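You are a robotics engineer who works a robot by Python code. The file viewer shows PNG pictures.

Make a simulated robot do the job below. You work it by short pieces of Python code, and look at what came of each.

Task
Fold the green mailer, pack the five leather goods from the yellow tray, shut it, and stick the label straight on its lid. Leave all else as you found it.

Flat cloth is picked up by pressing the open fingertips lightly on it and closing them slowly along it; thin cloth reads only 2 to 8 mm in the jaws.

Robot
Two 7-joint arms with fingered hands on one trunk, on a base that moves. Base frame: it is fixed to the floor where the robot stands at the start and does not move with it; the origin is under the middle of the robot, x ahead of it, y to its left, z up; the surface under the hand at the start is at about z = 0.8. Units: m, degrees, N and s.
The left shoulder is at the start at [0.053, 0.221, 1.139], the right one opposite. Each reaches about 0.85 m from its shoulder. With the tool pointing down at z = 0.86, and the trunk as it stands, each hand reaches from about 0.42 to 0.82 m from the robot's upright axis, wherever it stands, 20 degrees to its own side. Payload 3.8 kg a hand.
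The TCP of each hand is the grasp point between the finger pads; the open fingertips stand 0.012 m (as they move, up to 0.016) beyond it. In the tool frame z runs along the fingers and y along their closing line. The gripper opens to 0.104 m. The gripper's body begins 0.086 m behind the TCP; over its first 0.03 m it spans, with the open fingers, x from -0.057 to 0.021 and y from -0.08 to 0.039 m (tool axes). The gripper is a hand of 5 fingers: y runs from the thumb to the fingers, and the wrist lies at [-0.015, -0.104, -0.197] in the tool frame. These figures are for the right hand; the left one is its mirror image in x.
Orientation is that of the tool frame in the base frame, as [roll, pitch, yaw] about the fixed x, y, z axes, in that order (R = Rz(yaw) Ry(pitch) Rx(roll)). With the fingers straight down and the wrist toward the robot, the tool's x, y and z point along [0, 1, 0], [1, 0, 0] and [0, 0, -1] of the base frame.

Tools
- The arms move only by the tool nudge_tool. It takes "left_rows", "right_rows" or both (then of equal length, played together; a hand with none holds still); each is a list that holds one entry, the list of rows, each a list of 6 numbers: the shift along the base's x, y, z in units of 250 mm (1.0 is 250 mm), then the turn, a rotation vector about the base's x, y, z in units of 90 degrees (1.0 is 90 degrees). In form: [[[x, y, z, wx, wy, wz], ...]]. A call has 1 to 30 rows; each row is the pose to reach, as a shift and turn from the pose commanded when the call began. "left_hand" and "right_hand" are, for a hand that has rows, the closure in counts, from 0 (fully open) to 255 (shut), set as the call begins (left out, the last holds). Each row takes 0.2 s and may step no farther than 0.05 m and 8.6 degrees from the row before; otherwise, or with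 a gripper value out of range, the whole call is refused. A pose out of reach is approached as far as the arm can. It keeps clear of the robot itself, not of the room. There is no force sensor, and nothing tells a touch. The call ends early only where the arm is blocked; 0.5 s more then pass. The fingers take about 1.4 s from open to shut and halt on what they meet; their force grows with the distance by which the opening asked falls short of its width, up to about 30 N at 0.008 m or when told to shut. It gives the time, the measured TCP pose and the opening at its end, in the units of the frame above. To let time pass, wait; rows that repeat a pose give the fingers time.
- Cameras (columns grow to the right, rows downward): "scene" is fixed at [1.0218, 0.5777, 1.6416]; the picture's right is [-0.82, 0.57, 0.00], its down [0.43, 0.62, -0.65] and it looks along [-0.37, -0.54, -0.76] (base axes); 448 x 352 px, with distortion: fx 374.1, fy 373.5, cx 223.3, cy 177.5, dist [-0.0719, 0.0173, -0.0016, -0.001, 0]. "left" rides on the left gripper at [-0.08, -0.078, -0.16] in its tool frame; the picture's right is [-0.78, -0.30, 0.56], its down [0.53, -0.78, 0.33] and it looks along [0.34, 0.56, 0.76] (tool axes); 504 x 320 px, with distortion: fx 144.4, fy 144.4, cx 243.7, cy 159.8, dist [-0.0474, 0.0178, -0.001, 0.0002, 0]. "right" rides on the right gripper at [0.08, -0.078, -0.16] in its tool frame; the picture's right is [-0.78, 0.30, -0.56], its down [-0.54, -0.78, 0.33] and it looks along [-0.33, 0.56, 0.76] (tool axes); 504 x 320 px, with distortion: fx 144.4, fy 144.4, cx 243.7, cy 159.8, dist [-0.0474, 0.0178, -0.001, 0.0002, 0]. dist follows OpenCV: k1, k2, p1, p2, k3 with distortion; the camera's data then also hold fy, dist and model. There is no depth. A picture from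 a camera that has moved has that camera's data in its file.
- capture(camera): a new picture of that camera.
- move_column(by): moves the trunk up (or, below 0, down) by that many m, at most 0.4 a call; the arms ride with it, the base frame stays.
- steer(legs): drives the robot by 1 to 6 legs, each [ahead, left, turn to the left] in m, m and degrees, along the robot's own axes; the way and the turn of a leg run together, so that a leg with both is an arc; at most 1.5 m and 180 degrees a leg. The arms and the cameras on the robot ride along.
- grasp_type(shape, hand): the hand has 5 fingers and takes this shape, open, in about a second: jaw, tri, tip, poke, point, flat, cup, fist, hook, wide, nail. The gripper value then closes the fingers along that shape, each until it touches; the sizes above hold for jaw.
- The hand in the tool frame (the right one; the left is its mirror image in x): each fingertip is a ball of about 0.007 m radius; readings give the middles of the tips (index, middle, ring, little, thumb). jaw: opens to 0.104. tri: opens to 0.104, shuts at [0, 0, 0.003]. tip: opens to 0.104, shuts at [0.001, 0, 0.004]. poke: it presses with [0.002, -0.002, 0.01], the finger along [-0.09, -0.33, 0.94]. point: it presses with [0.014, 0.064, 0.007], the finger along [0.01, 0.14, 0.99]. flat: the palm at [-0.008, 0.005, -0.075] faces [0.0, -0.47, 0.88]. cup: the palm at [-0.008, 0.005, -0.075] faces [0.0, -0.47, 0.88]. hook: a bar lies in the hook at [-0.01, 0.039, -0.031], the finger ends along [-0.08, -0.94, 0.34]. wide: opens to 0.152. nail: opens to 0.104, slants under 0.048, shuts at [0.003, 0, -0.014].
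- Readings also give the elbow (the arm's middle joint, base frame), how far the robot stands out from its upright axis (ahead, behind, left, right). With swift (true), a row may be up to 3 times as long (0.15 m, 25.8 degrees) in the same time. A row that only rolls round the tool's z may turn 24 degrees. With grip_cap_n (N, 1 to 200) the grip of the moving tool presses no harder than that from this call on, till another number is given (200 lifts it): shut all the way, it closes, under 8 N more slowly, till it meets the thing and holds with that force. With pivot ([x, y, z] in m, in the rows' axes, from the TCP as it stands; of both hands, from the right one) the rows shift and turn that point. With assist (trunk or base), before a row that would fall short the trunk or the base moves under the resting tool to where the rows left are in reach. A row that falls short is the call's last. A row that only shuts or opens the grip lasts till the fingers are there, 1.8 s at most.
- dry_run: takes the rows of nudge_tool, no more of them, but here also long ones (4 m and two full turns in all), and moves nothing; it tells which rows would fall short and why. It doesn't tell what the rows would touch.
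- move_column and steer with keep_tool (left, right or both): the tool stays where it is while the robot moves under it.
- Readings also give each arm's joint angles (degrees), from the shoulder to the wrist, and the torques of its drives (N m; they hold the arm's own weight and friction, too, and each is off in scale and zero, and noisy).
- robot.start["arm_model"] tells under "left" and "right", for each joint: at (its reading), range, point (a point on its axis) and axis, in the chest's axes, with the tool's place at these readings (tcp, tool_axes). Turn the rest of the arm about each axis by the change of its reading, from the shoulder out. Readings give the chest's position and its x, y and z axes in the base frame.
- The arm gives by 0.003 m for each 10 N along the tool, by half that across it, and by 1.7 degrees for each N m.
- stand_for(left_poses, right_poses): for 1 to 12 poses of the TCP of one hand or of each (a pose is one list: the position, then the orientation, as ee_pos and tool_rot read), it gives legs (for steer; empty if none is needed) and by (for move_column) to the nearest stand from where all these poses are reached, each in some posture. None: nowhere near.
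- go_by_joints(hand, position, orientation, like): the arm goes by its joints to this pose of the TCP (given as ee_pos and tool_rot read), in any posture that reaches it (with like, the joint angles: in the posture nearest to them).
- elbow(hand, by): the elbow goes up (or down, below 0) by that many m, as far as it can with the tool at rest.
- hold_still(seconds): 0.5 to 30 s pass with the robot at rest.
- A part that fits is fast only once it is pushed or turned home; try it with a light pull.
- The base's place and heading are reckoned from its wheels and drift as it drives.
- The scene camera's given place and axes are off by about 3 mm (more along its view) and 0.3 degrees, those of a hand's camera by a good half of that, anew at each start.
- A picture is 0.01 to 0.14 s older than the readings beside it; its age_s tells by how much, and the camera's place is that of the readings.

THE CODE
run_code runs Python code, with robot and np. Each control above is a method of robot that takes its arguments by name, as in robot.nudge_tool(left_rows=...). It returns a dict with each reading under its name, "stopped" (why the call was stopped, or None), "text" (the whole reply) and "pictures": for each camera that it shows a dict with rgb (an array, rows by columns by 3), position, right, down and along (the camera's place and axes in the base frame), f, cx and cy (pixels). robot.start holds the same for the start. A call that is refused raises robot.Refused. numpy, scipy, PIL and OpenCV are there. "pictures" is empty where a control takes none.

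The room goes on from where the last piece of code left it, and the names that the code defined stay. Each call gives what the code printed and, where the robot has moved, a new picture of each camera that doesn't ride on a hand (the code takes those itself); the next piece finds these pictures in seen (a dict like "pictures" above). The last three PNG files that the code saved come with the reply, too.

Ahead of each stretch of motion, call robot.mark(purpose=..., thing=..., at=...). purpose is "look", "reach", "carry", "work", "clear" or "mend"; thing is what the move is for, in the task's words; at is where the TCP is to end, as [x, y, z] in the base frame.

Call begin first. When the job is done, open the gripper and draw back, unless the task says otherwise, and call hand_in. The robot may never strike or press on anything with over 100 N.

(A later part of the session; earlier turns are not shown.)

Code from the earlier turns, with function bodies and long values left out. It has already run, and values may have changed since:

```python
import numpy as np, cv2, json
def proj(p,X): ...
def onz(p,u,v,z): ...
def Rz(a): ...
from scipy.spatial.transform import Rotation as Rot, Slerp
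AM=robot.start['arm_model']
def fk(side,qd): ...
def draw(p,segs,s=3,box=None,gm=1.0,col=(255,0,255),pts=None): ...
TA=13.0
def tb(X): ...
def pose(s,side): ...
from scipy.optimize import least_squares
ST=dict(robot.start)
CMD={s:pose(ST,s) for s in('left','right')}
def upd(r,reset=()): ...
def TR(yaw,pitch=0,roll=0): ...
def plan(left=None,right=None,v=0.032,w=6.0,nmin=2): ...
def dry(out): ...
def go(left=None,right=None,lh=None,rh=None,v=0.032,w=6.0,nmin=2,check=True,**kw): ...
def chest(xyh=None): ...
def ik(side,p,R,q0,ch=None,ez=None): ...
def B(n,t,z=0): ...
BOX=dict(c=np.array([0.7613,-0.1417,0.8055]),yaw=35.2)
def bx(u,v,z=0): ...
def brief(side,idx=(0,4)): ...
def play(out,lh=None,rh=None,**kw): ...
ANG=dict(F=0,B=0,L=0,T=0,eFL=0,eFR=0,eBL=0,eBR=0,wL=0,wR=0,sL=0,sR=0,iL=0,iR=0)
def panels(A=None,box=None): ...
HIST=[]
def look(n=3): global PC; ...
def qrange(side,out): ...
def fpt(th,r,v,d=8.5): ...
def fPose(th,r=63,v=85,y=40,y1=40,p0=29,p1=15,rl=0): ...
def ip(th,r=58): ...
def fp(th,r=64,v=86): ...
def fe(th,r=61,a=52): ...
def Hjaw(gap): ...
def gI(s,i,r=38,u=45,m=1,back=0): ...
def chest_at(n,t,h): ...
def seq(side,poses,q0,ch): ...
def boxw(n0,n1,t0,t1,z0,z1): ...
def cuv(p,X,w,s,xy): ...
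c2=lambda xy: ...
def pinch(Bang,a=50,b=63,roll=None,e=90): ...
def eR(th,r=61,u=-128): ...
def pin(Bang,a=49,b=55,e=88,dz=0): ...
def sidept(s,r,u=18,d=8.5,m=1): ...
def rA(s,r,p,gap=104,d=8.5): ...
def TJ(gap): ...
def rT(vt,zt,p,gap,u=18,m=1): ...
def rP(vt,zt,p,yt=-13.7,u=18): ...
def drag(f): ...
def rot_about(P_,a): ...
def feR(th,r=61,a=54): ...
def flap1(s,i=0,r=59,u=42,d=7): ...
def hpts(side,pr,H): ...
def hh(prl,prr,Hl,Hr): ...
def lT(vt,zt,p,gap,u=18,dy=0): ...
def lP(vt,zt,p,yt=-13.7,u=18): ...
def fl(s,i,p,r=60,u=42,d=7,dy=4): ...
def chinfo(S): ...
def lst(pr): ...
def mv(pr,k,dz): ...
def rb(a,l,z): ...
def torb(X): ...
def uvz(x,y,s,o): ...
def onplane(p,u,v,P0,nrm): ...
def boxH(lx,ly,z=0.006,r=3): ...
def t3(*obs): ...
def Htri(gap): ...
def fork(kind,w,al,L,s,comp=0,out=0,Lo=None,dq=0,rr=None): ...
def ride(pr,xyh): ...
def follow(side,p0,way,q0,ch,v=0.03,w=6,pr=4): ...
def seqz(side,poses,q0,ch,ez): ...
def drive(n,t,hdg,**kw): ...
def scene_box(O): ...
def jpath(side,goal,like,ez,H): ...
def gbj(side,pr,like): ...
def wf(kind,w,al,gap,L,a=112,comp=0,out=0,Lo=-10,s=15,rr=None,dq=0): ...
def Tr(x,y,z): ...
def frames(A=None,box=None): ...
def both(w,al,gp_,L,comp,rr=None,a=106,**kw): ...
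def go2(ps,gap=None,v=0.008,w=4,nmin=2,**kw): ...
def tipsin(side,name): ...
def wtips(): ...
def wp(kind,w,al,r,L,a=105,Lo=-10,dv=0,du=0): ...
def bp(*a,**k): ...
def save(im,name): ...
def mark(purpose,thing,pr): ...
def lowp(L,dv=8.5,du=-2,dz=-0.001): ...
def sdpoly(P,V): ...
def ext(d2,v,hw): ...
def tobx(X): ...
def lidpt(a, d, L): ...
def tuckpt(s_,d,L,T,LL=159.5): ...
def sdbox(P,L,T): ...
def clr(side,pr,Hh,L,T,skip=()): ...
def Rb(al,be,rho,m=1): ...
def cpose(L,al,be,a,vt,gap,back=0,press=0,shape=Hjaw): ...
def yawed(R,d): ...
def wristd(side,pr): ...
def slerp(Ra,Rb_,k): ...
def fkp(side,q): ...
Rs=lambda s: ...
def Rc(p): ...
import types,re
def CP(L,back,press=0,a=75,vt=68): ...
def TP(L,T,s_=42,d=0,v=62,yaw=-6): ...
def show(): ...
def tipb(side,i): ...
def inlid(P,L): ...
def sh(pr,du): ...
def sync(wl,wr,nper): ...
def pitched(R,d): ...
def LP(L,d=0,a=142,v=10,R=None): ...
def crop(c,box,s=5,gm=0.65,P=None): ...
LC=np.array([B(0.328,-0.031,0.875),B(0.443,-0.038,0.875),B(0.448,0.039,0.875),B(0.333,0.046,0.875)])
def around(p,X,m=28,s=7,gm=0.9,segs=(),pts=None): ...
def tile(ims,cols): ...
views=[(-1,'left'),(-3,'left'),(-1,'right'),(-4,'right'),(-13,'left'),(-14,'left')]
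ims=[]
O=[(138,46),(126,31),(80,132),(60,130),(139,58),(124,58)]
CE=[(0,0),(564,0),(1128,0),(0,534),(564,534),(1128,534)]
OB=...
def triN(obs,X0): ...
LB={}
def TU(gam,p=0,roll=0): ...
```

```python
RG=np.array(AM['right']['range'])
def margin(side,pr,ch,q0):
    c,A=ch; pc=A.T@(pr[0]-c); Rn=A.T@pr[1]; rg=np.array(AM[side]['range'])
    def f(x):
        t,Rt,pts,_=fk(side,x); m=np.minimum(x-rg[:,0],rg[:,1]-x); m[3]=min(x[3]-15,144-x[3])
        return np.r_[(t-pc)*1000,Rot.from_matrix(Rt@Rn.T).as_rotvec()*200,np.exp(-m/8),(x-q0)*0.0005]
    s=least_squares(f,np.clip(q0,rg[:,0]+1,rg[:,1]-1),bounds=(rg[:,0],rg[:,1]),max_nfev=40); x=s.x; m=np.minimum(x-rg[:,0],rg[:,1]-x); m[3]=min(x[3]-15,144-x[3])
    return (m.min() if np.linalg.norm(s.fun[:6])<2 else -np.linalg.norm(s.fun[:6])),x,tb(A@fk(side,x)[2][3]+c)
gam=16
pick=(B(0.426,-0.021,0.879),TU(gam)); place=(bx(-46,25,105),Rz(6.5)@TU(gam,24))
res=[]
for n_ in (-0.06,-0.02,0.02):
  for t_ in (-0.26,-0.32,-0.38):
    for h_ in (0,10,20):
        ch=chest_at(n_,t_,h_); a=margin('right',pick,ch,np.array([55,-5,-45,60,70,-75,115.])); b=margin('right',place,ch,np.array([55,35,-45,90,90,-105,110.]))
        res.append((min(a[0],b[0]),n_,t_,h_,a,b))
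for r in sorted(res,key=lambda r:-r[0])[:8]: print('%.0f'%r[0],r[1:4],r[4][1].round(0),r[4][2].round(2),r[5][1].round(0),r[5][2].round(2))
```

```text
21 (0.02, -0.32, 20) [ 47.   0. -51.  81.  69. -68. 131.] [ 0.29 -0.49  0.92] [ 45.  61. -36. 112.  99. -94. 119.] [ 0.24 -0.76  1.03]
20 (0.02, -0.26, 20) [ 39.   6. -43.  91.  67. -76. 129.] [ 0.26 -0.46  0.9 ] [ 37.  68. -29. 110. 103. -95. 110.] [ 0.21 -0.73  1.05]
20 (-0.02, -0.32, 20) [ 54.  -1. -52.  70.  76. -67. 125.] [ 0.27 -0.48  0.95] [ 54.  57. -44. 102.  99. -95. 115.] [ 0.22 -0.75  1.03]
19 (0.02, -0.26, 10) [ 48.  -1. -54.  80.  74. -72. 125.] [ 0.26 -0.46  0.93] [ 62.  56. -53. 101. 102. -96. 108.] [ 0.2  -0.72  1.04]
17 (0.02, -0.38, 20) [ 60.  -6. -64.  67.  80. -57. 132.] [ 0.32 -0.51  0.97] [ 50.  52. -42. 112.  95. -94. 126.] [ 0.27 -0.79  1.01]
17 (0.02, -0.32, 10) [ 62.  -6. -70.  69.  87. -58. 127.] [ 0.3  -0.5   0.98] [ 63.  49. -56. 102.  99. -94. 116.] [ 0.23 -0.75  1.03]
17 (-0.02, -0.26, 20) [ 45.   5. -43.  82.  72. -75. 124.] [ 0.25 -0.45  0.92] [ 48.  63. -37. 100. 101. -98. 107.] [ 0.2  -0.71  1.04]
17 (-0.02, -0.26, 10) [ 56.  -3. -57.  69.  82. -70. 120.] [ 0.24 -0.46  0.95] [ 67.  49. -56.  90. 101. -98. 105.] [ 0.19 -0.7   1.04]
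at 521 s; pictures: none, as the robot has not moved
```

```python
STAND=(0.0,-0.31,17)
def toold(pr):
    x,y,h=ST['robot x, y, heading']; R=Rz(h-(STAND[2]+TA)); return (np.array([x,y,0])+R@(pr[0]-B(STAND[0],STAND[1],0)),R@pr[1])+tuple(pr[2:])
def tonew(X):
    x,y,h=ST['robot x, y, heading']; R=Rz(h-(STAND[2]+TA)); return tb(B(STAND[0],STAND[1],0)+R.T@(np.array(X)-[x,y,0]))
def head(R): return np.degrees(np.arctan2(R[1,2],R[0,2]))-TA
print(head(CMD['left'][1]),tb(CMD['left'][0]),tb(CMD['right'][0]))
RL=lambda h_: yawed(CMD['left'][1],h_-head(CMD['left'][1]))
waitL=(B(0.27,0.10,1.0),RL(-62)); pinL=(bx(5,-28,90),RL(-55))
RU=TU(gam); zu=RU[:,2]
hiR=(pick[0]-zu*0.085+[0,0,0.085],RU); preR=(pick[0]-zu*0.05,RU)
wl=[toold(waitL)]; wr=[toold(hiR)]
wl=[(CMD['left'][0]*0.55+wl[0][0]*0.45+B(0.03,0.04,0.02),slerp(CMD['left'][1],wl[0][1],0.5))]+wl
wr=[(CMD['right'][0]*0.6+wr[0][0]*0.4+[0,0,0.03],slerp(CMD['right'][1],wr[0][1],0.45))]+wr
out=plan(wl,wr,0.03,7,2)
QL,el=seq('left',out['left'],ST['left_joint angles'],chest()); QR,er=seq('right',out['right'],ST['right_joint angles'],chest())
for a,b,ql,qr in zip(out['left'],out['right'],QL,QR):
    print(tb(a[0]).round(2),ql.round(0),tb(b[0]).round(2),qr.round(0),hh(a,b,Htri(0),Hjaw(92))[0],min(clr('right',b,Hjaw(92),90,90).values()))
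c_,A_=chest()
def elb(side,q): return A_@fk(side,q)[2][3]+c_
print('elbows',tonew(elb('left',QL[-1])),tonew(elb('right',QR[-1])))
later=[toold(x) for x in (preR,pick,(pick[0]+[0,0,0.07],RU),(place[0]+[0,0,0.06],slerp(RU,place[1],0.5)),place)]
sav=dict(CMD); CMD['right']=wr[-1]; o3=plan(None,later,0.04,7,2); CMD['left']=wl[-1]; o4=plan([toold((pinL[0]+[0,0,0.06],pinL[1])),toold(pinL)],None,0.04,7,2); CMD.update(sav)
Q3,e3=seq('right',o3['right'],QR[-1],chest())
for pr,q in list(zip(o3['right'],Q3))[::2]: print(tonew(pr[0]).round(3),q.round(0),tonew(elb('right',q)).round(2))
Q4,e4=seq('left',o4['left'],QL[-1],chest()); print(Q4[-1].round(0),tonew(elb('left',Q4[-1])).round(2),e3,e4)
dry(out); dry({'right':out['right']+o3['right']}); dry({'left':out['left']+o4['left']})
```

```text
-19.302953864421518 [ 0.3127 -0.3885  0.9382] [ 0.4596 -0.516   0.9464]
[ 0.31 -0.37  0.94] [ 24.   8. -43. 125. -34. -92. 117.] [ 0.45 -0.51  0.95] [ 61.  17. -13.  64.  61. -92.  53.] 154.0 (11.7, 'r3.0')
[ 0.31 -0.34  0.95] [ 22.  14. -37. 130. -25. -89. 113.] [ 0.44 -0.5   0.96] [ 60.  16. -13.  67.  61. -95.  60.] 164.6 (18.9, 'l3.0')
[ 0.3  -0.32  0.96] [ 20.  19. -31. 135. -16. -86. 108.] [ 0.43 -0.49  0.97] [ 58.  15. -12.  71.  61. -97.  68.] 175.9 (24.0, 'l3.0')
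[ 0.29 -0.29  0.97] [ 17.  25. -23. 138.  -5. -82. 104.] [ 0.42 -0.47  0.98] [ 57.  14. -12.  74.  61. -99.  75.] 186.9 (28.7, 'l3.0')
[ 0.28 -0.26  0.98] [ 13.  30. -14. 141.   6. -78. 100.] [ 0.4  -0.46  0.98] [  55.   13.  -11.   78.   61. -100.   82.] 196.8 (31.7, 'l3.0')
[ 0.27 -0.24  0.98] [  8.  34.  -4. 142.  18. -73.  95.] [ 0.39 -0.45  0.98] [  53.   11.  -11.   81.   61. -101.   89.] 205.2 (32.1, 'l3.0')
[ 0.26 -0.22  0.99] [  3.  37.   5. 142.  29. -69.  88.] [ 0.37 -0.43  0.98] [  51.   10.  -11.   85.   61. -102.   96.] 211.5 (31.5, 'l3.0')
[ 0.24 -0.2   0.99] [ -2.  38.  15. 142.  42. -66.  79.] [ 0.36 -0.42  0.98] [  48.    8.  -11.   88.   61. -102.  103.] 217.3 (31.0, 'l3.0')
[ 0.22 -0.18  0.99] [ -7.  37.  25. 141.  55. -65.  69.] [ 0.34 -0.4   0.98] [  46.    6.  -11.   91.   60. -103.  109.] 223.5 (30.1, 'l3.0')
[ 0.2  -0.16  1.  ] [-10.  36.  33. 139.  66. -67.  58.] [ 0.33 -0.39  0.98] [  43.    4.  -11.   95.   60. -103.  116.] 229.7 (29.6, 'l3.0')
[ 0.18 -0.14  1.  ] [-12.  34.  40. 136.  77. -71.  48.] [ 0.31 -0.37  0.97] [  40.    2.  -12.   98.   59. -102.  122.] 236.0 (28.6, 'm3.0')
[ 0.15 -0.12  1.  ] [-13.  32.  46. 134.  86. -76.  40.] [ 0.29 -0.35  0.97] [  37.   -1.  -13.  100.   57. -101.  127.] 242.1 (23.7, 'i2.0')
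[ 0.14 -0.12  1.  ] [-14.  32.  49. 132.  90. -79.  36.] [ 0.29 -0.34  0.96] [  35.   -2.  -13.  102.   57. -101.  130.] 245.1 (21.5, 'i2.0')
elbows [-0.135   0.0635  0.9138] [ 0.2549 -0.4452  0.8914]
[ 0.449 -0.101  0.941] [ 33.  -1. -14. 101.  56. -98. 127.] [ 0.25 -0.45  0.89]
[ 0.442 -0.076  0.881] [ 29.  -2. -17.  94.  53. -91. 121.] [ 0.23 -0.45  0.88]
[ 0.426 -0.021  0.879] [ 31.  -8. -22.  89.  49. -86. 123.] [ 0.23 -0.42  0.88]
[ 0.426 -0.021  0.946] [ 36.  -9. -21.  94.  49. -92. 130.] [ 0.24 -0.4   0.9 ]
[ 0.426 -0.042  0.955] [ 36.  -8. -20.  97.  50. -96. 132.] [ 0.25 -0.41  0.9 ]
[ 0.428 -0.104  0.96 ] [  33.   -2.  -15.  105.   54. -104.  132.] [ 0.25 -0.44  0.89]
[ 0.429 -0.191  0.963] [  30.    4.   -6.  114.   61. -113.  131.] [ 0.24 -0.49  0.88]
[ 0.431 -0.284  0.966] [  26.   19.    2.  118.   76. -115.  131.] [ 0.24 -0.56  0.88]
[ 0.432 -0.366  0.967] [  20.   32.   11.  118.   88. -115.  126.] [ 0.23 -0.63  0.91]
[ 0.433 -0.419  0.968] [  15.   40.   16.  116.   95. -115.  122.] [ 0.22 -0.68  0.93]
[ 0.433 -0.43   0.957] [  16.   45.   14.  115.   94. -115.  121.] [ 0.22 -0.69  0.94]
[ 0.433 -0.43   0.908] [  15.   47.    7.  115.   86. -114.  117.] [ 0.22 -0.7   0.95]
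[-66. 147.  59. 139.  16. -49. 172.] [0.19 0.12 1.19] 0.00046162798806487405 110.88126188071085
dry(13 rows): every row is in reach
dry(36 rows): right hand would fall short: row 15, 16, 17 (row 15: the arm would meet the other arm; short by 0.017 m and 0.0 degrees; another posture of the arm reaches the last pose; with assist the robot looks for a place from which the rows are in reach)
dry(35 rows): left hand would fall short: row 14, 15, 16, 17, 18, 19, 20, 21, 22, 23, 24, 25, 26, 27, 28, 29, 30 (row 14: joint 4 at its end (1 is at the shoulder); short by 0.045 m and 1.0 degrees; another posture of the arm reaches the last pose; with assist the robot looks for a place from which the rows are in reach)
at 523 s; pictures: scene
```

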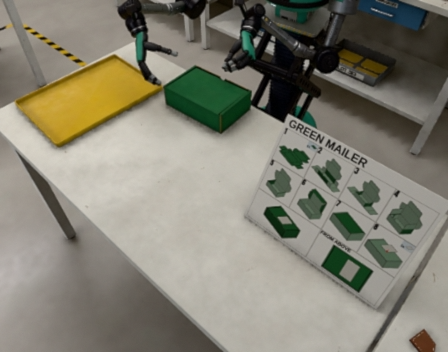

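```python
print(ST['trunk travel left (down, up)'],ST['chest position'],ST['chest axes'],ST['right_elbow'],ST['left_elbow'])
for st_,_ in HIST[::12]: print(st_['t'],st_['trunk travel left (down, up)'],np.round(st_['chest position'],3),np.round(st_['robot x, y, heading'],2))
```

```text
[-0.22, 0.236] [-0.0688, -0.5051, 1.1456] [[0.9237, 0.3535, -0.1476], [-0.3574, 0.9339, 0.0], [0.1379, 0.0527, 0.989]] [0.3032, -0.6835, 0.9974] [-0.0185, -0.2421, 0.8653]
94.7 [-0.218, 0.239] [-0.04  -0.401  1.146] [-0.06 -0.4  13.  ]
120.4 [-0.218, 0.239] [-0.039 -0.401  1.147] [-0.06 -0.4  13.  ]
147.2 [-0.219, 0.238] [-0.129 -0.422  1.145] [-0.14 -0.42 13.4 ]
191.9 [-0.219, 0.238] [ 0.03  -0.457  1.146] [ 0.02 -0.46 12.9 ]
222.5 [-0.219, 0.238] [ 0.028 -0.458  1.146] [ 0.02 -0.46 12.9 ]
256.3 [-0.219, 0.238] [ 0.028 -0.458  1.147] [ 0.02 -0.46 12.9 ]
300.2 [-0.219, 0.237] [-0.07  -0.533  1.146] [-0.08 -0.54 24.8 ]
324.7 [-0.219, 0.237] [-0.072 -0.534  1.147] [-0.08 -0.54 24.8 ]
421.3 [-0.218, 0.239] [ 0.123 -0.568  1.147] [ 0.11 -0.58 44.9 ]
457.8 [-0.22, 0.236] [-0.068 -0.505  1.147] [-0.08 -0.51 21.2 ]
479.6 [-0.22, 0.236] [-0.069 -0.506  1.148] [-0.08 -0.51 21.2 ]
at 523 s; pictures: none, as the robot has not moved
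```

```python
def simnew(st,dz,show_=True):
    global STAND
    STAND=st; c,A=chest(); ch=(c+[0,0,dz],A); E=lambda s,q: A@fk(s,q)[2][3]+ch[0]
    sav=dict(CMD)
    for s in CMD: CMD[s]=(CMD[s][0]+[0,0,dz],CMD[s][1])
    r_=[toold(x) for x in (hiR,preR,pick,(pick[0]+[0,0,0.07],RU),(place[0]+[0,0,0.06],slerp(RU,place[1],0.5)),place)]
    q=np.array(ST['right_joint angles'])
    for pr in r_:
        o=plan(None,[pr],0.04,8,2)['right']; Q,e=seq('right',o,q,ch); q=Q[-1]; CMD['right']=pr; print('  R',tonew(pr[0]).round(2),q.round(0),'elb',tonew(E('right',q)).round(2),'e%.0f'%e)
    q=np.array(ST['left_joint angles'])
    for pr in [toold(x) for x in (waitL,(B(0.36,-0.2,0.98),RL(-58)),pinL)]:
        o=plan([pr],None,0.04,8,2)['left']; Q,e=seq('left',o,q,ch); q=Q[-1]; CMD['left']=pr; print('  L',tonew(pr[0]).round(2),q.round(0),'elb',tonew(E('left',q)).round(2),'e%.0f'%e,'max j4 %.0f'%Q[:,3].max())
    CMD.update(sav)
waitL=(B(0.30,0.10,1.0),RL(-55))
for st,dz in(((0.0,-0.31,17),0.12),((-0.02,-0.32,15),0.12),((0.0,-0.34,17),0.14)):
    print(st,dz); simnew(st,dz)
```

```text
(0.0, -0.31, 17) 0.12
  R [ 0.45 -0.1   0.96] [ 26.  -1. -14.  92.  54. -90. 115.] elb [ 0.22 -0.46  0.99] e0
  R [ 0.44 -0.07  0.88] [ 25.  -4. -17.  78.  52. -78. 105.] elb [ 0.21 -0.45  0.99] e0
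  R [ 0.43 -0.02  0.88] [ 27.  -9. -20.  72.  49. -74. 106.] elb [ 0.21 -0.42  1.  ] e0
  R [ 0.43 -0.02  0.95] [ 28.  -9. -21.  83.  47. -82. 116.] elb [ 0.21 -0.42  1.  ] e0
  R [ 0.43 -0.43  0.97] [   7.   28.   18.  109.   75. -115.  102.] elb [ 0.17 -0.64  1.  ] e0
  R [ 0.43 -0.43  0.91] [   7.   31.    8.  106.   64. -112.  100.] elb [ 0.18 -0.64  1.01] e0
  L [0.3 0.1 1. ] [-47.  53.  38. 127.  95. -28.  29.] elb [-0.2   0.12  1.15] e0 max j4 143
  L [ 0.36 -0.2   0.98] [-17.  15. -24. 140.   6. -50.  66.] elb [-0.13 -0.05  0.99] e0 max j4 143
  L [ 0.38 -0.38  0.89] [-25. -15. -41. 110. -35. -29.  74.] elb [-0.12 -0.21  1.02] e0 max j4 139
(-0.02, -0.32, 15) 0.12
  R [ 0.45 -0.1   0.96] [ 31.  -3. -16.  84.  54. -88. 112.] elb [ 0.21 -0.46  1.  ] e0
  R [ 0.44 -0.07  0.88] [ 31.  -6. -18.  68.  53. -77. 102.] elb [ 0.21 -0.44  1.  ] e0
  R [ 0.43 -0.02  0.88] [ 34. -11. -20.  63.  50. -73. 103.] elb [ 0.21 -0.42  1.01] e0
  R [ 0.43 -0.02  0.95] [ 34. -11. -21.  74.  48. -80. 113.] elb [ 0.21 -0.42  1.01] e0
  R [ 0.43 -0.43  0.97] [  14.   27.   12.  103.   72. -115.  102.] elb [ 0.17 -0.64  1.01] e0
  R [ 0.43 -0.43  0.91] [  15.   29.    2.  100.   62. -112.   99.] elb [ 0.18 -0.64  1.01] e0
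  L [0.3 0.1 1. ] [-46.  53.  38. 124.  96. -29.  29.] elb [-0.2   0.12  1.15] e0 max j4 142
  L [ 0.36 -0.2   0.98] [-13.  17. -21. 139.   8. -50.  69.] elb [-0.12 -0.04  0.99] e0 max j4 141
  L [ 0.38 -0.38  0.89] [-20. -13. -39. 110. -33. -32.  77.] elb [-0.12 -0.2   1.  ] e0 max j4 137
(0.0, -0.34, 17) 0.14
  R [ 0.45 -0.1   0.96] [ 27.  -3. -16.  86.  52. -85. 113.] elb [ 0.22 -0.48  1.01] e0
  R [ 0.44 -0.07  0.88] [ 28.  -7. -18.  69.  51. -74. 102.] elb [ 0.22 -0.46  1.02] e0
  R [ 0.43 -0.02  0.88] [ 31. -12. -21.  62.  48. -69. 103.] elb [ 0.22 -0.43  1.03] e0
  R [ 0.43 -0.02  0.95] [ 31. -12. -22.  75.  46. -77. 113.] elb [ 0.22 -0.43  1.03] e0
  R [ 0.43 -0.43  0.97] [   8.   25.   13.  108.   71. -112.  102.] elb [ 0.17 -0.65  1.02] e0
  R [ 0.43 -0.43  0.91] [   9.   27.    4.  105.   60. -109.  100.] elb [ 0.18 -0.66  1.02] e0
  L [0.3 0.1 1. ] [-41.  51.  34. 119. 101. -33.  20.] elb [-0.19  0.08  1.15] e0 max j4 141
  L [ 0.36 -0.2   0.98] [-19.  16. -17. 138.  15. -46.  60.] elb [-0.14 -0.07  1.02] e0 max j4 139
  L [ 0.38 -0.38  0.89] [-27. -15. -35. 111. -23. -25.  61.] elb [-0.13 -0.24  1.04] e0 max j4 137
at 523 s; pictures: none, as the robot has not moved
```

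```python
mark('reach','label',pick)
r=upd(robot.move_column(by=0.12),reset=('left','right'))
print(r['stopped'],ST['chest position'],ST['chest axes'],tb(CMD['left'][0]),tb(CMD['right'][0]),ST['left_joint angles'],ST['right_joint angles'])
RLd=TR(TA-72,6)
waitL=(B(0.29,0.08,1.02),RLd); pinL=(bx(18,-28,88),TR(TA-80,6))
def simnew(st):
    global STAND
    STAND=st; c,A=chest(); ch=(c,A); E=lambda s,q: A@fk(s,q)[2][3]+ch[0]
    sav=dict(CMD)
    q=np.array(ST['right_joint angles'])
    for pr in [toold(x) for x in (hiR,preR,pick,(pick[0]+[0,0,0.07],RU),(place[0]+[0,0,0.06],slerp(RU,place[1],0.5)),place)]:
        o=plan(None,[pr],0.04,8,2)['right']; Q,e=seq('right',o,q,ch); q=Q[-1]; CMD['right']=pr; print('  R',tonew(pr[0]).round(2),q.round(0),'elb',tonew(E('right',q)).round(2),'e%.0f'%e)
    q=np.array(ST['left_joint angles'])
    for pr in [toold(x) for x in (waitL,(B(0.36,-0.2,0.98),RLd),pinL)]:
        o=plan([pr],None,0.04,8,2)['left']; Q,e=seq('left',o,q,ch); q=Q[-1]; CMD['left']=pr; print('  L',tonew(pr[0]).round(2),q.round(0),'elb',tonew(E('left',q)).round(2),'e%.0f'%e,'max j4 %.0f'%Q[:,3].max())
    CMD.update(sav)
for st in ((0.0,-0.33,17),(-0.02,-0.33,16)): print(st); simnew(st)
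```

```text
None [-0.0972, -0.5166, 1.2698] [[0.9333, 0.3572, -0.0375], [-0.3575, 0.9339, 0.0], [0.035, 0.0134, 0.9993]] [ 0.3128 -0.3871  1.0571] [ 0.4605 -0.5159  1.0649] [24.6, 8.4, -47.0, 115.4, -31.7, -93.2, 124.4] [62.3, 10.7, -6.9, 45.9, 51.5, -89.6, 40.4]
(0.0, -0.33, 17)
  R [ 0.45 -0.1   0.96] [ 25. -11.  -6.  80.  44. -92. 107.] elb [ 0.2  -0.44  1.02] e0
  R [ 0.44 -0.07  0.88] [ 26. -13.  -7.  63.  43. -79.  97.] elb [ 0.2  -0.43  1.02] e0
  R [ 0.43 -0.02  0.88] [ 29. -18.  -9.  56.  41. -73.  98.] elb [ 0.2  -0.4   1.03] e0
  R [ 0.43 -0.02  0.95] [ 28. -18. -11.  69.  39. -82. 107.] elb [ 0.19 -0.4   1.03] e0
  R [ 0.43 -0.43  0.97] [   8.   24.   13.  103.   69. -115.  101.] elb [ 0.17 -0.64  1.01] e0
  R [ 0.43 -0.43  0.91] [   9.   27.    4.   99.   59. -112.   99.] elb [ 0.18 -0.64  1.01] e0
  L [0.29 0.08 1.02] [ 37.  77. -38.  99. 121. -77. -77.] elb [-0.06  0.18  1.21] e0 max j4 133
  L [ 0.36 -0.2   0.98] [ 47.  43. -56. 112.  84. -65. -35.] elb [0.07 0.11 1.12] e0 max j4 114
  L [ 0.37 -0.38  0.89] [ 46.  14. -71.  93.  68. -58. -33.] elb [ 0.14 -0.01  1.07] e0 max j4 111
(-0.02, -0.33, 16)
  R [ 0.45 -0.1   0.96] [ 29. -11.  -6.  74.  45. -91. 105.] elb [ 0.19 -0.44  1.03] e0
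  R [ 0.44 -0.07  0.88] [ 31. -13.  -6.  55.  44. -78.  94.] elb [ 0.2  -0.42  1.04] e0
  R [ 0.43 -0.02  0.88] [ 35. -18.  -8.  47.  43. -72.  95.] elb [ 0.2  -0.4   1.05] e0
  R [ 0.43 -0.02  0.95] [ 33. -18. -10.  62.  40. -81. 105.] elb [ 0.19 -0.4   1.05] e0
  R [ 0.43 -0.43  0.97] [  13.   24.   10.   97.   68. -115.  100.] elb [ 0.17 -0.63  1.01] e0
  R [ 0.43 -0.43  0.91] [  14.   26.    1.   93.   58. -112.   97.] elb [ 0.17 -0.64  1.02] e0
  L [0.29 0.08 1.02] [ 40.  74. -39.  97. 119. -78. -76.] elb [-0.06  0.18  1.21] e0 max j4 132
  L [ 0.36 -0.2   0.98] [ 49.  41. -57. 108.  85. -65. -36.] elb [0.07 0.11 1.12] e0 max j4 110
  L [ 0.37 -0.38  0.89] [ 48.  13. -71.  89.  70. -57. -35.] elb [ 0.14 -0.02  1.07] e0 max j4 108
at 525 s; pictures: scene
```

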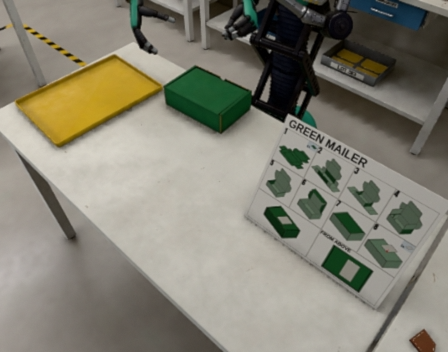

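```python
STAND=(0.01,-0.32,18)
waitL=(B(0.285,0.05,1.0),TR(TA-52,6))
hiR=(pick[0]-zu*0.085+[0,0,0.10],RU)
wl=[toold(waitL)]; wr=[toold(hiR)]
wl=[(CMD['left'][0]*0.5+wl[0][0]*0.5+B(0.03,0.02,0.0),slerp(CMD['left'][1],wl[0][1],0.55))]+wl
out=plan(wl,wr,0.03,7.5,2)
QL,el=seq('left',out['left'],ST['left_joint angles'],chest()); QR,er=seq('right',out['right'],ST['right_joint angles'],chest())
for a,b,ql,qr in list(zip(out['left'],out['right'],QL,QR))[::2]:
    print(tb(a[0]).round(2),ql.round(0),tb(b[0]).round(2),qr.round(0),hh(a,b,Htri(0),Hjaw(92))[0],min(clr('right',b,Hjaw(104),90,90).values()))
print(QL[-1].round(0),QR[-1].round(0))
later=[toold(x) for x in (preR,pick,(pick[0]+B(0,-0.03,0.04),RU),(place[0]+[0,0,0.06],slerp(RU,place[1],0.5)),place)]
sav=dict(CMD); CMD['right']=wr[-1]; CMD['left']=wl[-1]
o3=plan([wl[-1]],later,0.04,7,2); CMD['right']=later[-1]
o4=plan([toold((B(0.35,-0.2,0.98),RLd)),toold(pinL)],[later[-1]],0.04,7,2); CMD.update(sav)
dry(out); dry({s:out[s]+o3[s] for s in out}); dry({s:out[s]+o3[s]+o4[s] for s in out})
```

```text
[ 0.31 -0.38  1.06] [ 24.  12. -46. 118. -29. -91. 122.] [ 0.46 -0.51  1.06] [ 61.  10.  -7.  47.  51. -90.  42.] 150.4 (119.3, 'r3.0')
[ 0.31 -0.35  1.05] [ 22.  24. -43. 124. -19. -80. 113.] [ 0.44 -0.49  1.05] [ 56.   9.  -6.  54.  51. -92.  51.] 149.6 (105.4, 'l3.0')
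[ 0.3  -0.33  1.05] [ 21.  38. -40. 127.  -6. -67. 105.] [ 0.42 -0.47  1.04] [ 52.   7.  -6.  60.  51. -94.  60.] 149.5 (92.3, 'l3.0')
[ 0.29 -0.3   1.04] [ 22.  52. -38. 128.   6. -53.  96.] [ 0.4  -0.46  1.04] [ 47.   6.  -5.  65.  50. -95.  68.] 151.2 (80.8, 'l3.0')
[ 0.27 -0.28  1.03] [ 25.  65. -41. 127.  20. -37.  84.] [ 0.38 -0.44  1.03] [ 43.   3.  -5.  70.  50. -96.  75.] 153.9 (70.1, 'l3.0')
[ 0.26 -0.25  1.03] [ 33.  75. -49. 124.  41. -24.  61.] [ 0.36 -0.42  1.02] [ 39.   1.  -5.  74.  49. -96.  83.] 157.2 (60.3, 'l3.0')
[ 0.24 -0.23  1.02] [ 38.  80. -53. 121.  80. -21.  15.] [ 0.34 -0.4   1.01] [ 35.  -1.  -5.  78.  48. -96.  89.] 161.6 (51.3, 'l3.0')
[ 0.21 -0.21  1.02] [ 36.  83. -49. 118. 107. -28. -22.] [ 0.32 -0.38  1.  ] [ 31.  -4.  -5.  81.  47. -96.  96.] 164.8 (44.3, 'l3.0')
[ 0.18 -0.19  1.01] [ 36.  86. -48. 117. 117. -38. -42.] [ 0.3  -0.36  0.99] [ 27.  -7.  -5.  84.  46. -96. 102.] 169.3 (39.3, 'm3.0')
[ 0.15 -0.17  1.  ] [ 35.  89. -47. 117. 120. -47. -56.] [ 0.28 -0.35  0.98] [ 23. -10.  -5.  87.  45. -95. 108.] 175.1 (32.8, 'i3.0')
[ 35.  89. -47. 117. 120. -49. -59.] [ 22. -10.  -6.  87.  44. -95. 109.]
dry(20 rows): every row is in reach
dry(40 rows): every row is in reach
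dry(53 rows): every row is in reach
at 527 s; pictures: scene
```

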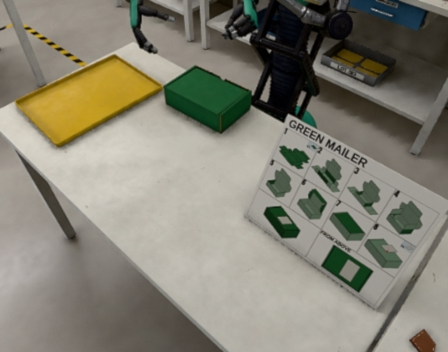

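```python
qa=np.array(ST['left_joint angles']); qb,e,_=ik('left',*toold(waitL),np.array([10,40,-10,118,80,-70,-20.])); print(qb.round(0),e)
wl=[fkp('left',qa+(qb-qa)*s) for s in (0.25,0.5,0.75)]+[toold(waitL)]
out=plan(wl,wr,0.03,7.5,2)
QL,el=seq('left',out['left'],ST['left_joint angles'],chest())
for a,b,ql in list(zip(out['left'],out['right'],QL))[::3]: print(tb(a[0]).round(2),ql.round(0),hh(a,b,Htri(0),Hjaw(92))[0],min(clr('left',a,Htri(0),90,90).values()))
print(QL[-1].round(0))
ok=dry(out) and min(min(clr('left',a,Htri(0),90,90).values())[0] for a in out['left'])>30
if ok:
    mark('reach','label',hiR)
    play(out)
    upd(robot.grasp_type(shape='tip',hand='right'))
    print(ST['left_joint angles'],ST['right_joint angles'],tonew(ST['left_elbow']),tonew(ST['right_elbow']),tonew(CMD['left'][0]),tonew(CMD['right'][0]),(np.array(ST['right_fingertips'])*1000).round(1).tolist())
```

```text
[ -1.  50.  10. 117.  89. -84. -50.] 0.0019189000393275417
[ 0.31 -0.38  1.04] [ 24.  11. -46. 116. -28. -92. 122.] 154.0 (143.9, 'm3.0')
[ 0.29 -0.35  0.98] [ 22.  20. -42. 117. -10. -89. 105.] 169.6 (81.4, 'm3.0')
[ 0.27 -0.32  0.94] [ 24.  28. -39. 116.   8. -89.  86.] 139.0 (50.6, 'm3.0')
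[ 0.23 -0.28  0.92] [ 21.  40. -35. 117.  28. -81.  65.] 153.3 (53.5, 'i3.0')
[ 0.2  -0.24  0.91] [ 20.  51. -32. 117.  46. -74.  41.] 181.7 (86.9, 'i1.8')
[ 0.17 -0.21  0.93] [ 15.  61. -26. 117.  66. -66.  13.] 198.7 (111.4, 'm3.0')
[ 0.15 -0.18  0.95] [  7.  70. -17. 118.  85. -60. -17.] 189.3 (137.5, 'm3.0')
[ 0.14 -0.17  0.99] [ -6.  73.   1. 117. 103. -61. -48.] 178.9 (180.1, 't3.0')
[ -7.  73.   3. 117. 105. -63. -52.]
dry(23 rows): every row is in reach
[-6.2, 81.0, -0.7, 117.4, 111.2, -56.8, -53.7] [29.5, 13.4, -29.6, 88.1, 69.3, -76.4, 122.1] [-0.1045  0.1781  1.2166] [ 0.2587 -0.5237  1.0237] [0.285  0.0499 1.    ] [ 0.4494 -0.1028  0.979 ] [[-0.4, 57.0, 3.2], [-9.5, -5.0, -46.6], [-24.9, -6.0, -52.5], [-36.9, -9.6, -57.3], [0.1, -58.8, 1.9]]
at 536 s; pictures: scene
```

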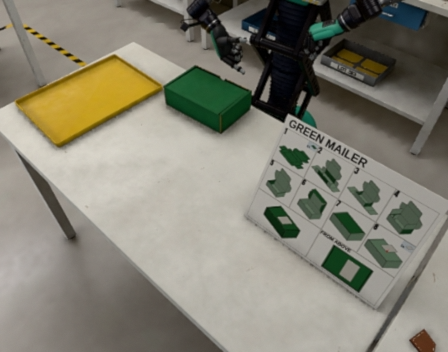

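```python
PCpre=look()
mark('reach','label',hiR)
drive(*STAND)
look()
LC=np.array([LB[k] for k in('NR','FR','FL','NL')])
DC=np.array([LB[k] for k in('dNL','dNR','dFR')])
lab=[np.vstack([LC,LC[:1]]),DC]
ANG.update(L=91.5,T=90)
bxs=[np.vstack([P,P[:1]]) for n,P in panels().items() if n in('L','F','B','sL','sR')]
save(draw(PC['left'],lab+bxs,2.5,None,0.9),'l.png'); save(draw(PC['right'],lab+bxs,2.5,None,0.9),'r.png'); save(draw(PC['scene'],lab+bxs,2.5,None,0.9),'s.png')
```

```text
steer None [0.0797, -0.3127, 31.1] []
at [ 0.0073 -0.3226  0.    ] 18.1
at 542 s; pictures: scene, l.png, r.png, s.png
```

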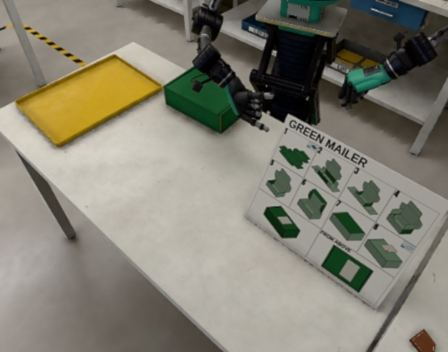

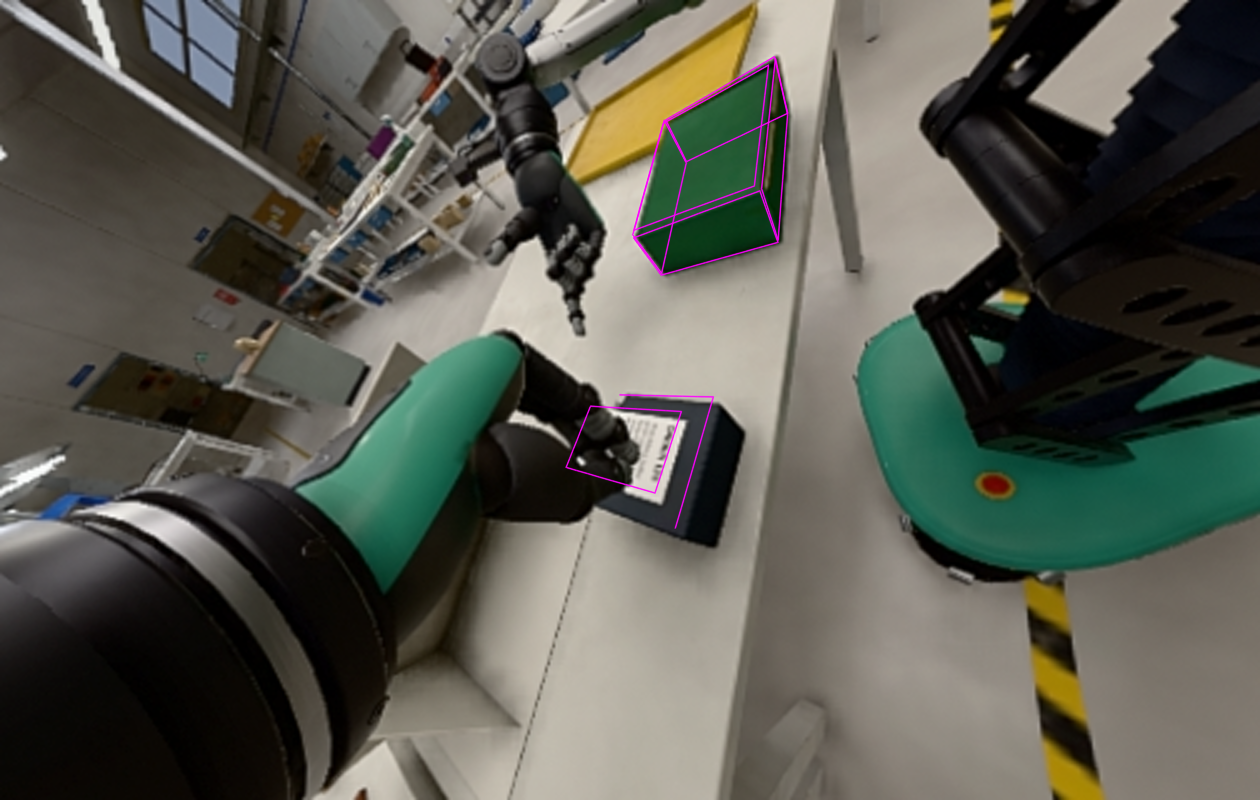

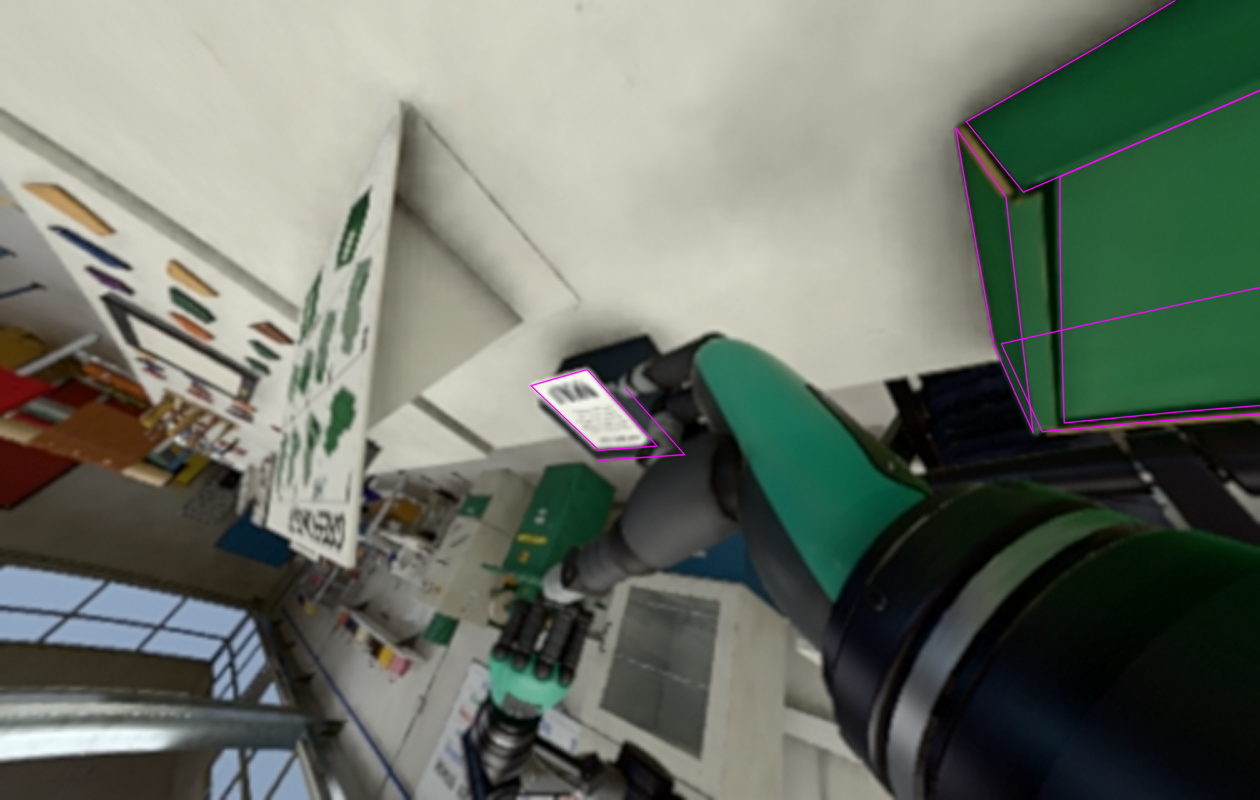

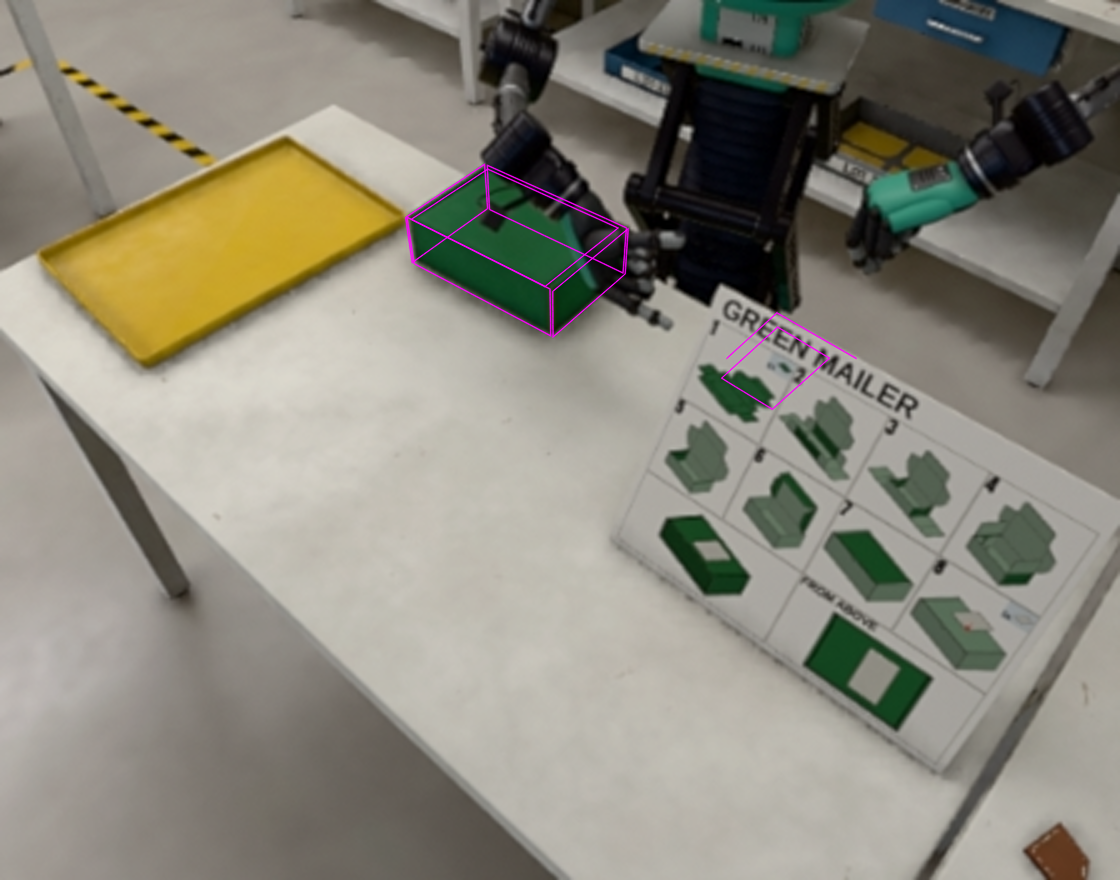

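```python
a,oa=around(PC['right'],LC,m=18,s=12,gm=1.0,pts=LC); b,ob=around(PC['left'],LC,m=18,s=12,gm=1.0,pts=LC); print(oa,ob,a.shape,b.shape)
save(a,'a.png'); save(b,'b.png'); PChi=PC
```

```text
(np.int64(193), np.int64(129)) (np.int64(207), np.int64(143)) (816, 1044, 3) (852, 996, 3)
at 542 s; pictures: a.png, b.png
```

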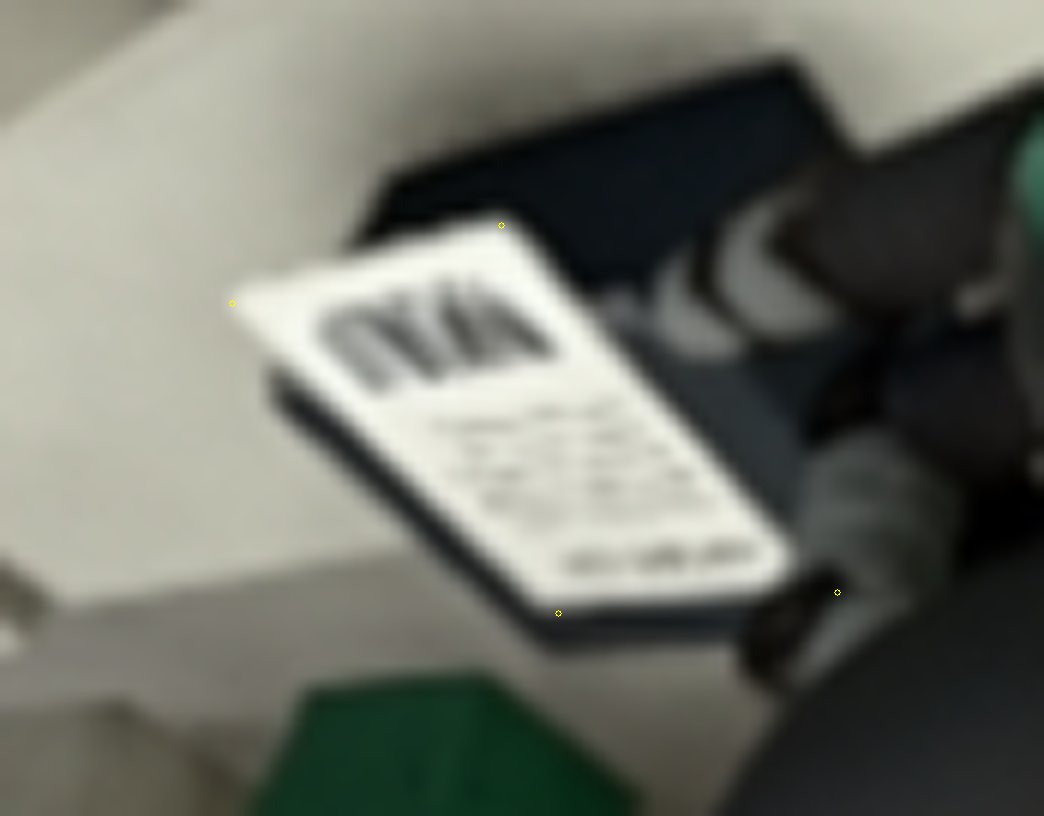

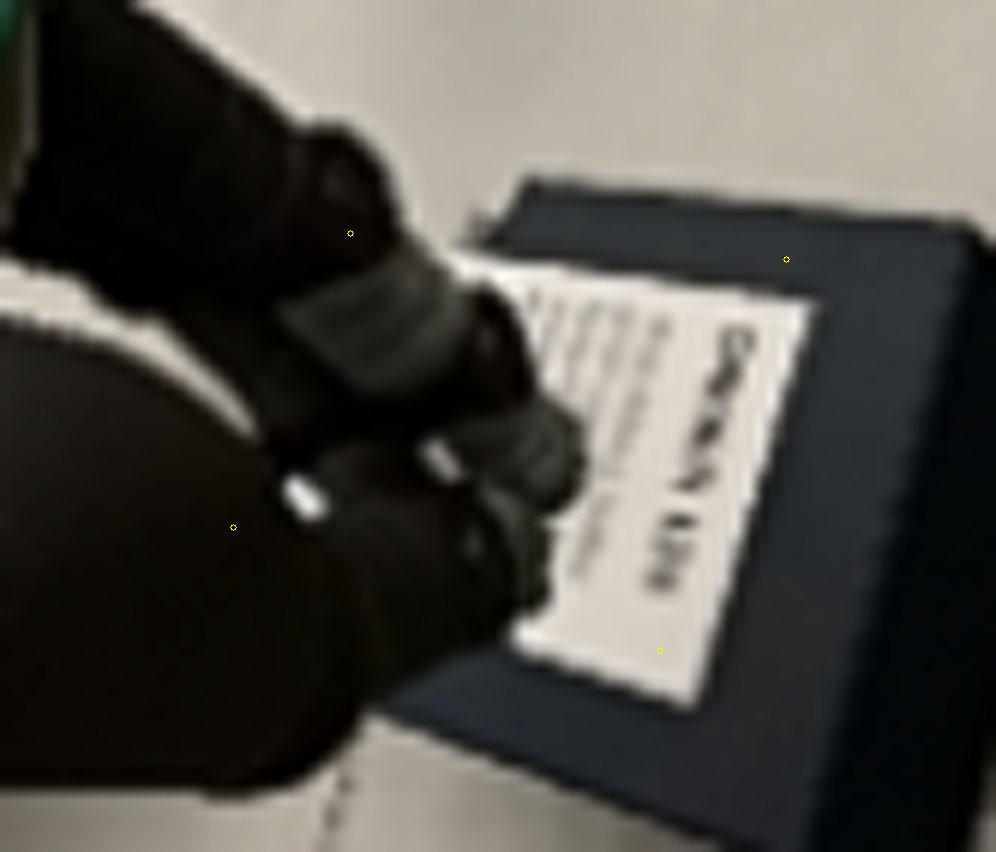

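```python
def px(x,o,s): return (np.array(x,float)+0.5)/s-0.5+np.array(o)
def rect(x):
    n,t,z,yaw,L,W=x[:6]; R=Rz(TA+yaw); c=B(n,t,z)
    return {k:c+R@[a*L/2,b*W/2,0] for k,a,b in(('NR',-1,-1),('FR',1,-1),('FL',1,1),('NL',-1,1))}
obsL=[(PChi['right'],'FL',px((222,298),oa,12),0.7),(PChi['right'],'FR',px((508,212),oa,12),1),(PChi['right'],'NR',px((812,583),oa,12),0.4),(PChi['right'],'NL',px((533,612),oa,12),1),(PChi['left'],'NR',px((820,303),ob,12),1),(PChi['left'],'NL',px((693,713),ob,12),1)]
def fitlab(obs,x0):
    f=lambda x:np.r_[np.concatenate([(proj(p,rect(x)[k][None])[0]-uv)*w for p,k,uv,w in obs]),(x[4]-0.114)*200,(x[5]-0.074)*200]
    s=least_squares(f,x0); print(s.x.round(4),s.fun.round(1)); return s.x
XL=fitlab(obsL,[0.38,0.005,0.879,-2,0.114,0.074]); RL_=rect(XL); print({k:tb(v) for k,v in RL_.items()})
for nm_,x,p,o in(('dFR',(526,176),PChi['left'],ob),('dNR',(968,222),PChi['left'],ob),('bar',(474,214),PChi['left'],ob),('barR',(598,290),PChi['right'],oa)):
    print(nm_,tb(onz(p,*px(x,o,12),XL[2]-0.002)))
print('foot',[tb(onz(PChi['right'],*px(x,oa,12),0.8013)) for x in((790,55),(388,175))])
```

```text
[ 0.3771  0.0108  0.8744 -3.0907  0.118   0.0781] [-0.  -0.3  0.1  0.7  0.5  0.1  1.4 -0.5 -0.6  0.3 -0.5  0.3  0.8  0.8]
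{'NR': array([ 0.3161, -0.025 ,  0.8744]), 'FR': array([ 0.4339, -0.0314,  0.8744]), 'FL': array([0.4381, 0.0466, 0.8744]), 'NL': array([0.3203, 0.053 , 0.8744])}
Traceback (most recent call last):
  File "code285", line 11, in <module>
    print(nm_,tb(onz(p,*px(x,o,12),XL[2]-0.002)))
                 ~~~^^^^^^^^^^^^^^^^^^^^^^^^^^^
  File "code2", line 20, in onz
    d=ray(p,u,v); return p['position']+d*(z-p['position'][2])/d[2]
  File "code2", line 17, in ray
    n=cv2.undistortPointsIter(np.array([[[u,v]]],float),K(p),np.array(p['dist']),None,None,(cv2.TERM_CRITERIA_COUNT|cv2.TERM_CRITERIA_EPS,100,1e-9))[0,0]
                                                        ~^^^
TypeError: 'list' object is not callable
at 542 s; pictures: none, as the robot has not moved
```

```python
def K(p): return np.array([[p['f'],0,p['cx']],[0,p['fy'],p['cy']],[0,0,1.]])
import dis
def gl(co):
    s={i.argval for i in dis.get_instructions(co) if i.opname=='LOAD_GLOBAL'}
    for x in co.co_consts:
        if isinstance(x,types.CodeType): s|=gl(x)
    return s
need=set(); todo=['look','fit','over','draw','go','plan','dry','play','gaps','hh','brief','onz','tri','onplane','orthoF','planeview','drive','ik','seq','TR','at','B','tb']
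while todo:
    n_=todo.pop()
    if n_ in need or n_ not in globals(): continue
    need.add(n_); f_=globals()[n_]
    if isinstance(f_,types.FunctionType) and f_.__code__.co_filename.startswith('code'): todo+=list(gl(f_.__code__))
print({n_:(globals()[n_].__code__.co_filename if isinstance(globals()[n_],types.FunctionType) else type(globals()[n_]).__name__) for n_ in sorted(need)})
for nm_,x,p,o in(('dFR',(526,176),PChi['left'],ob),('dNR',(968,222),PChi['left'],ob),('bar',(474,214),PChi['left'],ob),('barR',(598,290),PChi['right'],oa)):
    print(nm_,tb(onz(p,*px(x,o,12),XL[2]-0.002)))
print('foot',[tb(onz(PChi['right'],*px(x,oa,12),0.8013)) for x in((790,55),(388,175))])
```

```text
dFR [ 0.3937 -0.0501  0.8724]
dNR [ 0.2906 -0.0443  0.8724]
bar [ 0.4049 -0.0404  0.8724]
barR [ 0.4113 -0.0338  0.8724]
foot [array([ 0.3988, -0.0474,  0.8013]), array([0.4041, 0.0698, 0.8013])]
at 542 s; pictures: none, as the robot has not moved
```

```python
PIN=B(0.4238,-0.0195,0.8745)
pick=(PIN-zu*0.0035,RU); preR=(pick[0]-zu*0.036,RU)
mark('reach','label',preR)
go(right=[(pick[0]-zu*0.06+[0,0,0.025],RU),preR+(0.012,)],rh=int(255*(1-38/104)),v=0.025)
look(); PCp=PC
brief('right',(0,1,2,3,4))
LC=np.array([RL_[k] for k in('NR','FR','FL','NL')])
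def tipsW(side): t,R=pose(ST,side); return t+np.array(ST[side+'_fingertips'])@R.T
a,oa2=around(PC['right'],np.vstack([LC,tipsW('right')[[0,4]]]),m=18,s=11,gm=0.9,pts=np.vstack([LC,tipsW('right')[[0,4]],[PIN]])); b,ob2=around(PC['left'],np.vstack([LC,tipsW('right')]),m=25,s=7,gm=0.7,pts=np.vstack([LC,tipsW('right')])); print(oa2,ob2)
save(a,'a.png'); save(b,'b.png')
```

```text
dry(8 rows): every row is in reach
right z 0.8747 err [-0.7 -0.5  0.2] deg 0.5 F [ 4.6  0.9 16.7] tips [[-0.3, 26.1, 4.4], [-9.2, -4.2, -46.1], [-24.9, -6.7, -55.1], [-35.9, -8.4, -61.5], [0.7, -27.4, 3.4]]
(np.int64(177), np.int64(152)) (np.int64(201), np.int64(105))
at 546 s; pictures: scene, a.png, b.png
```

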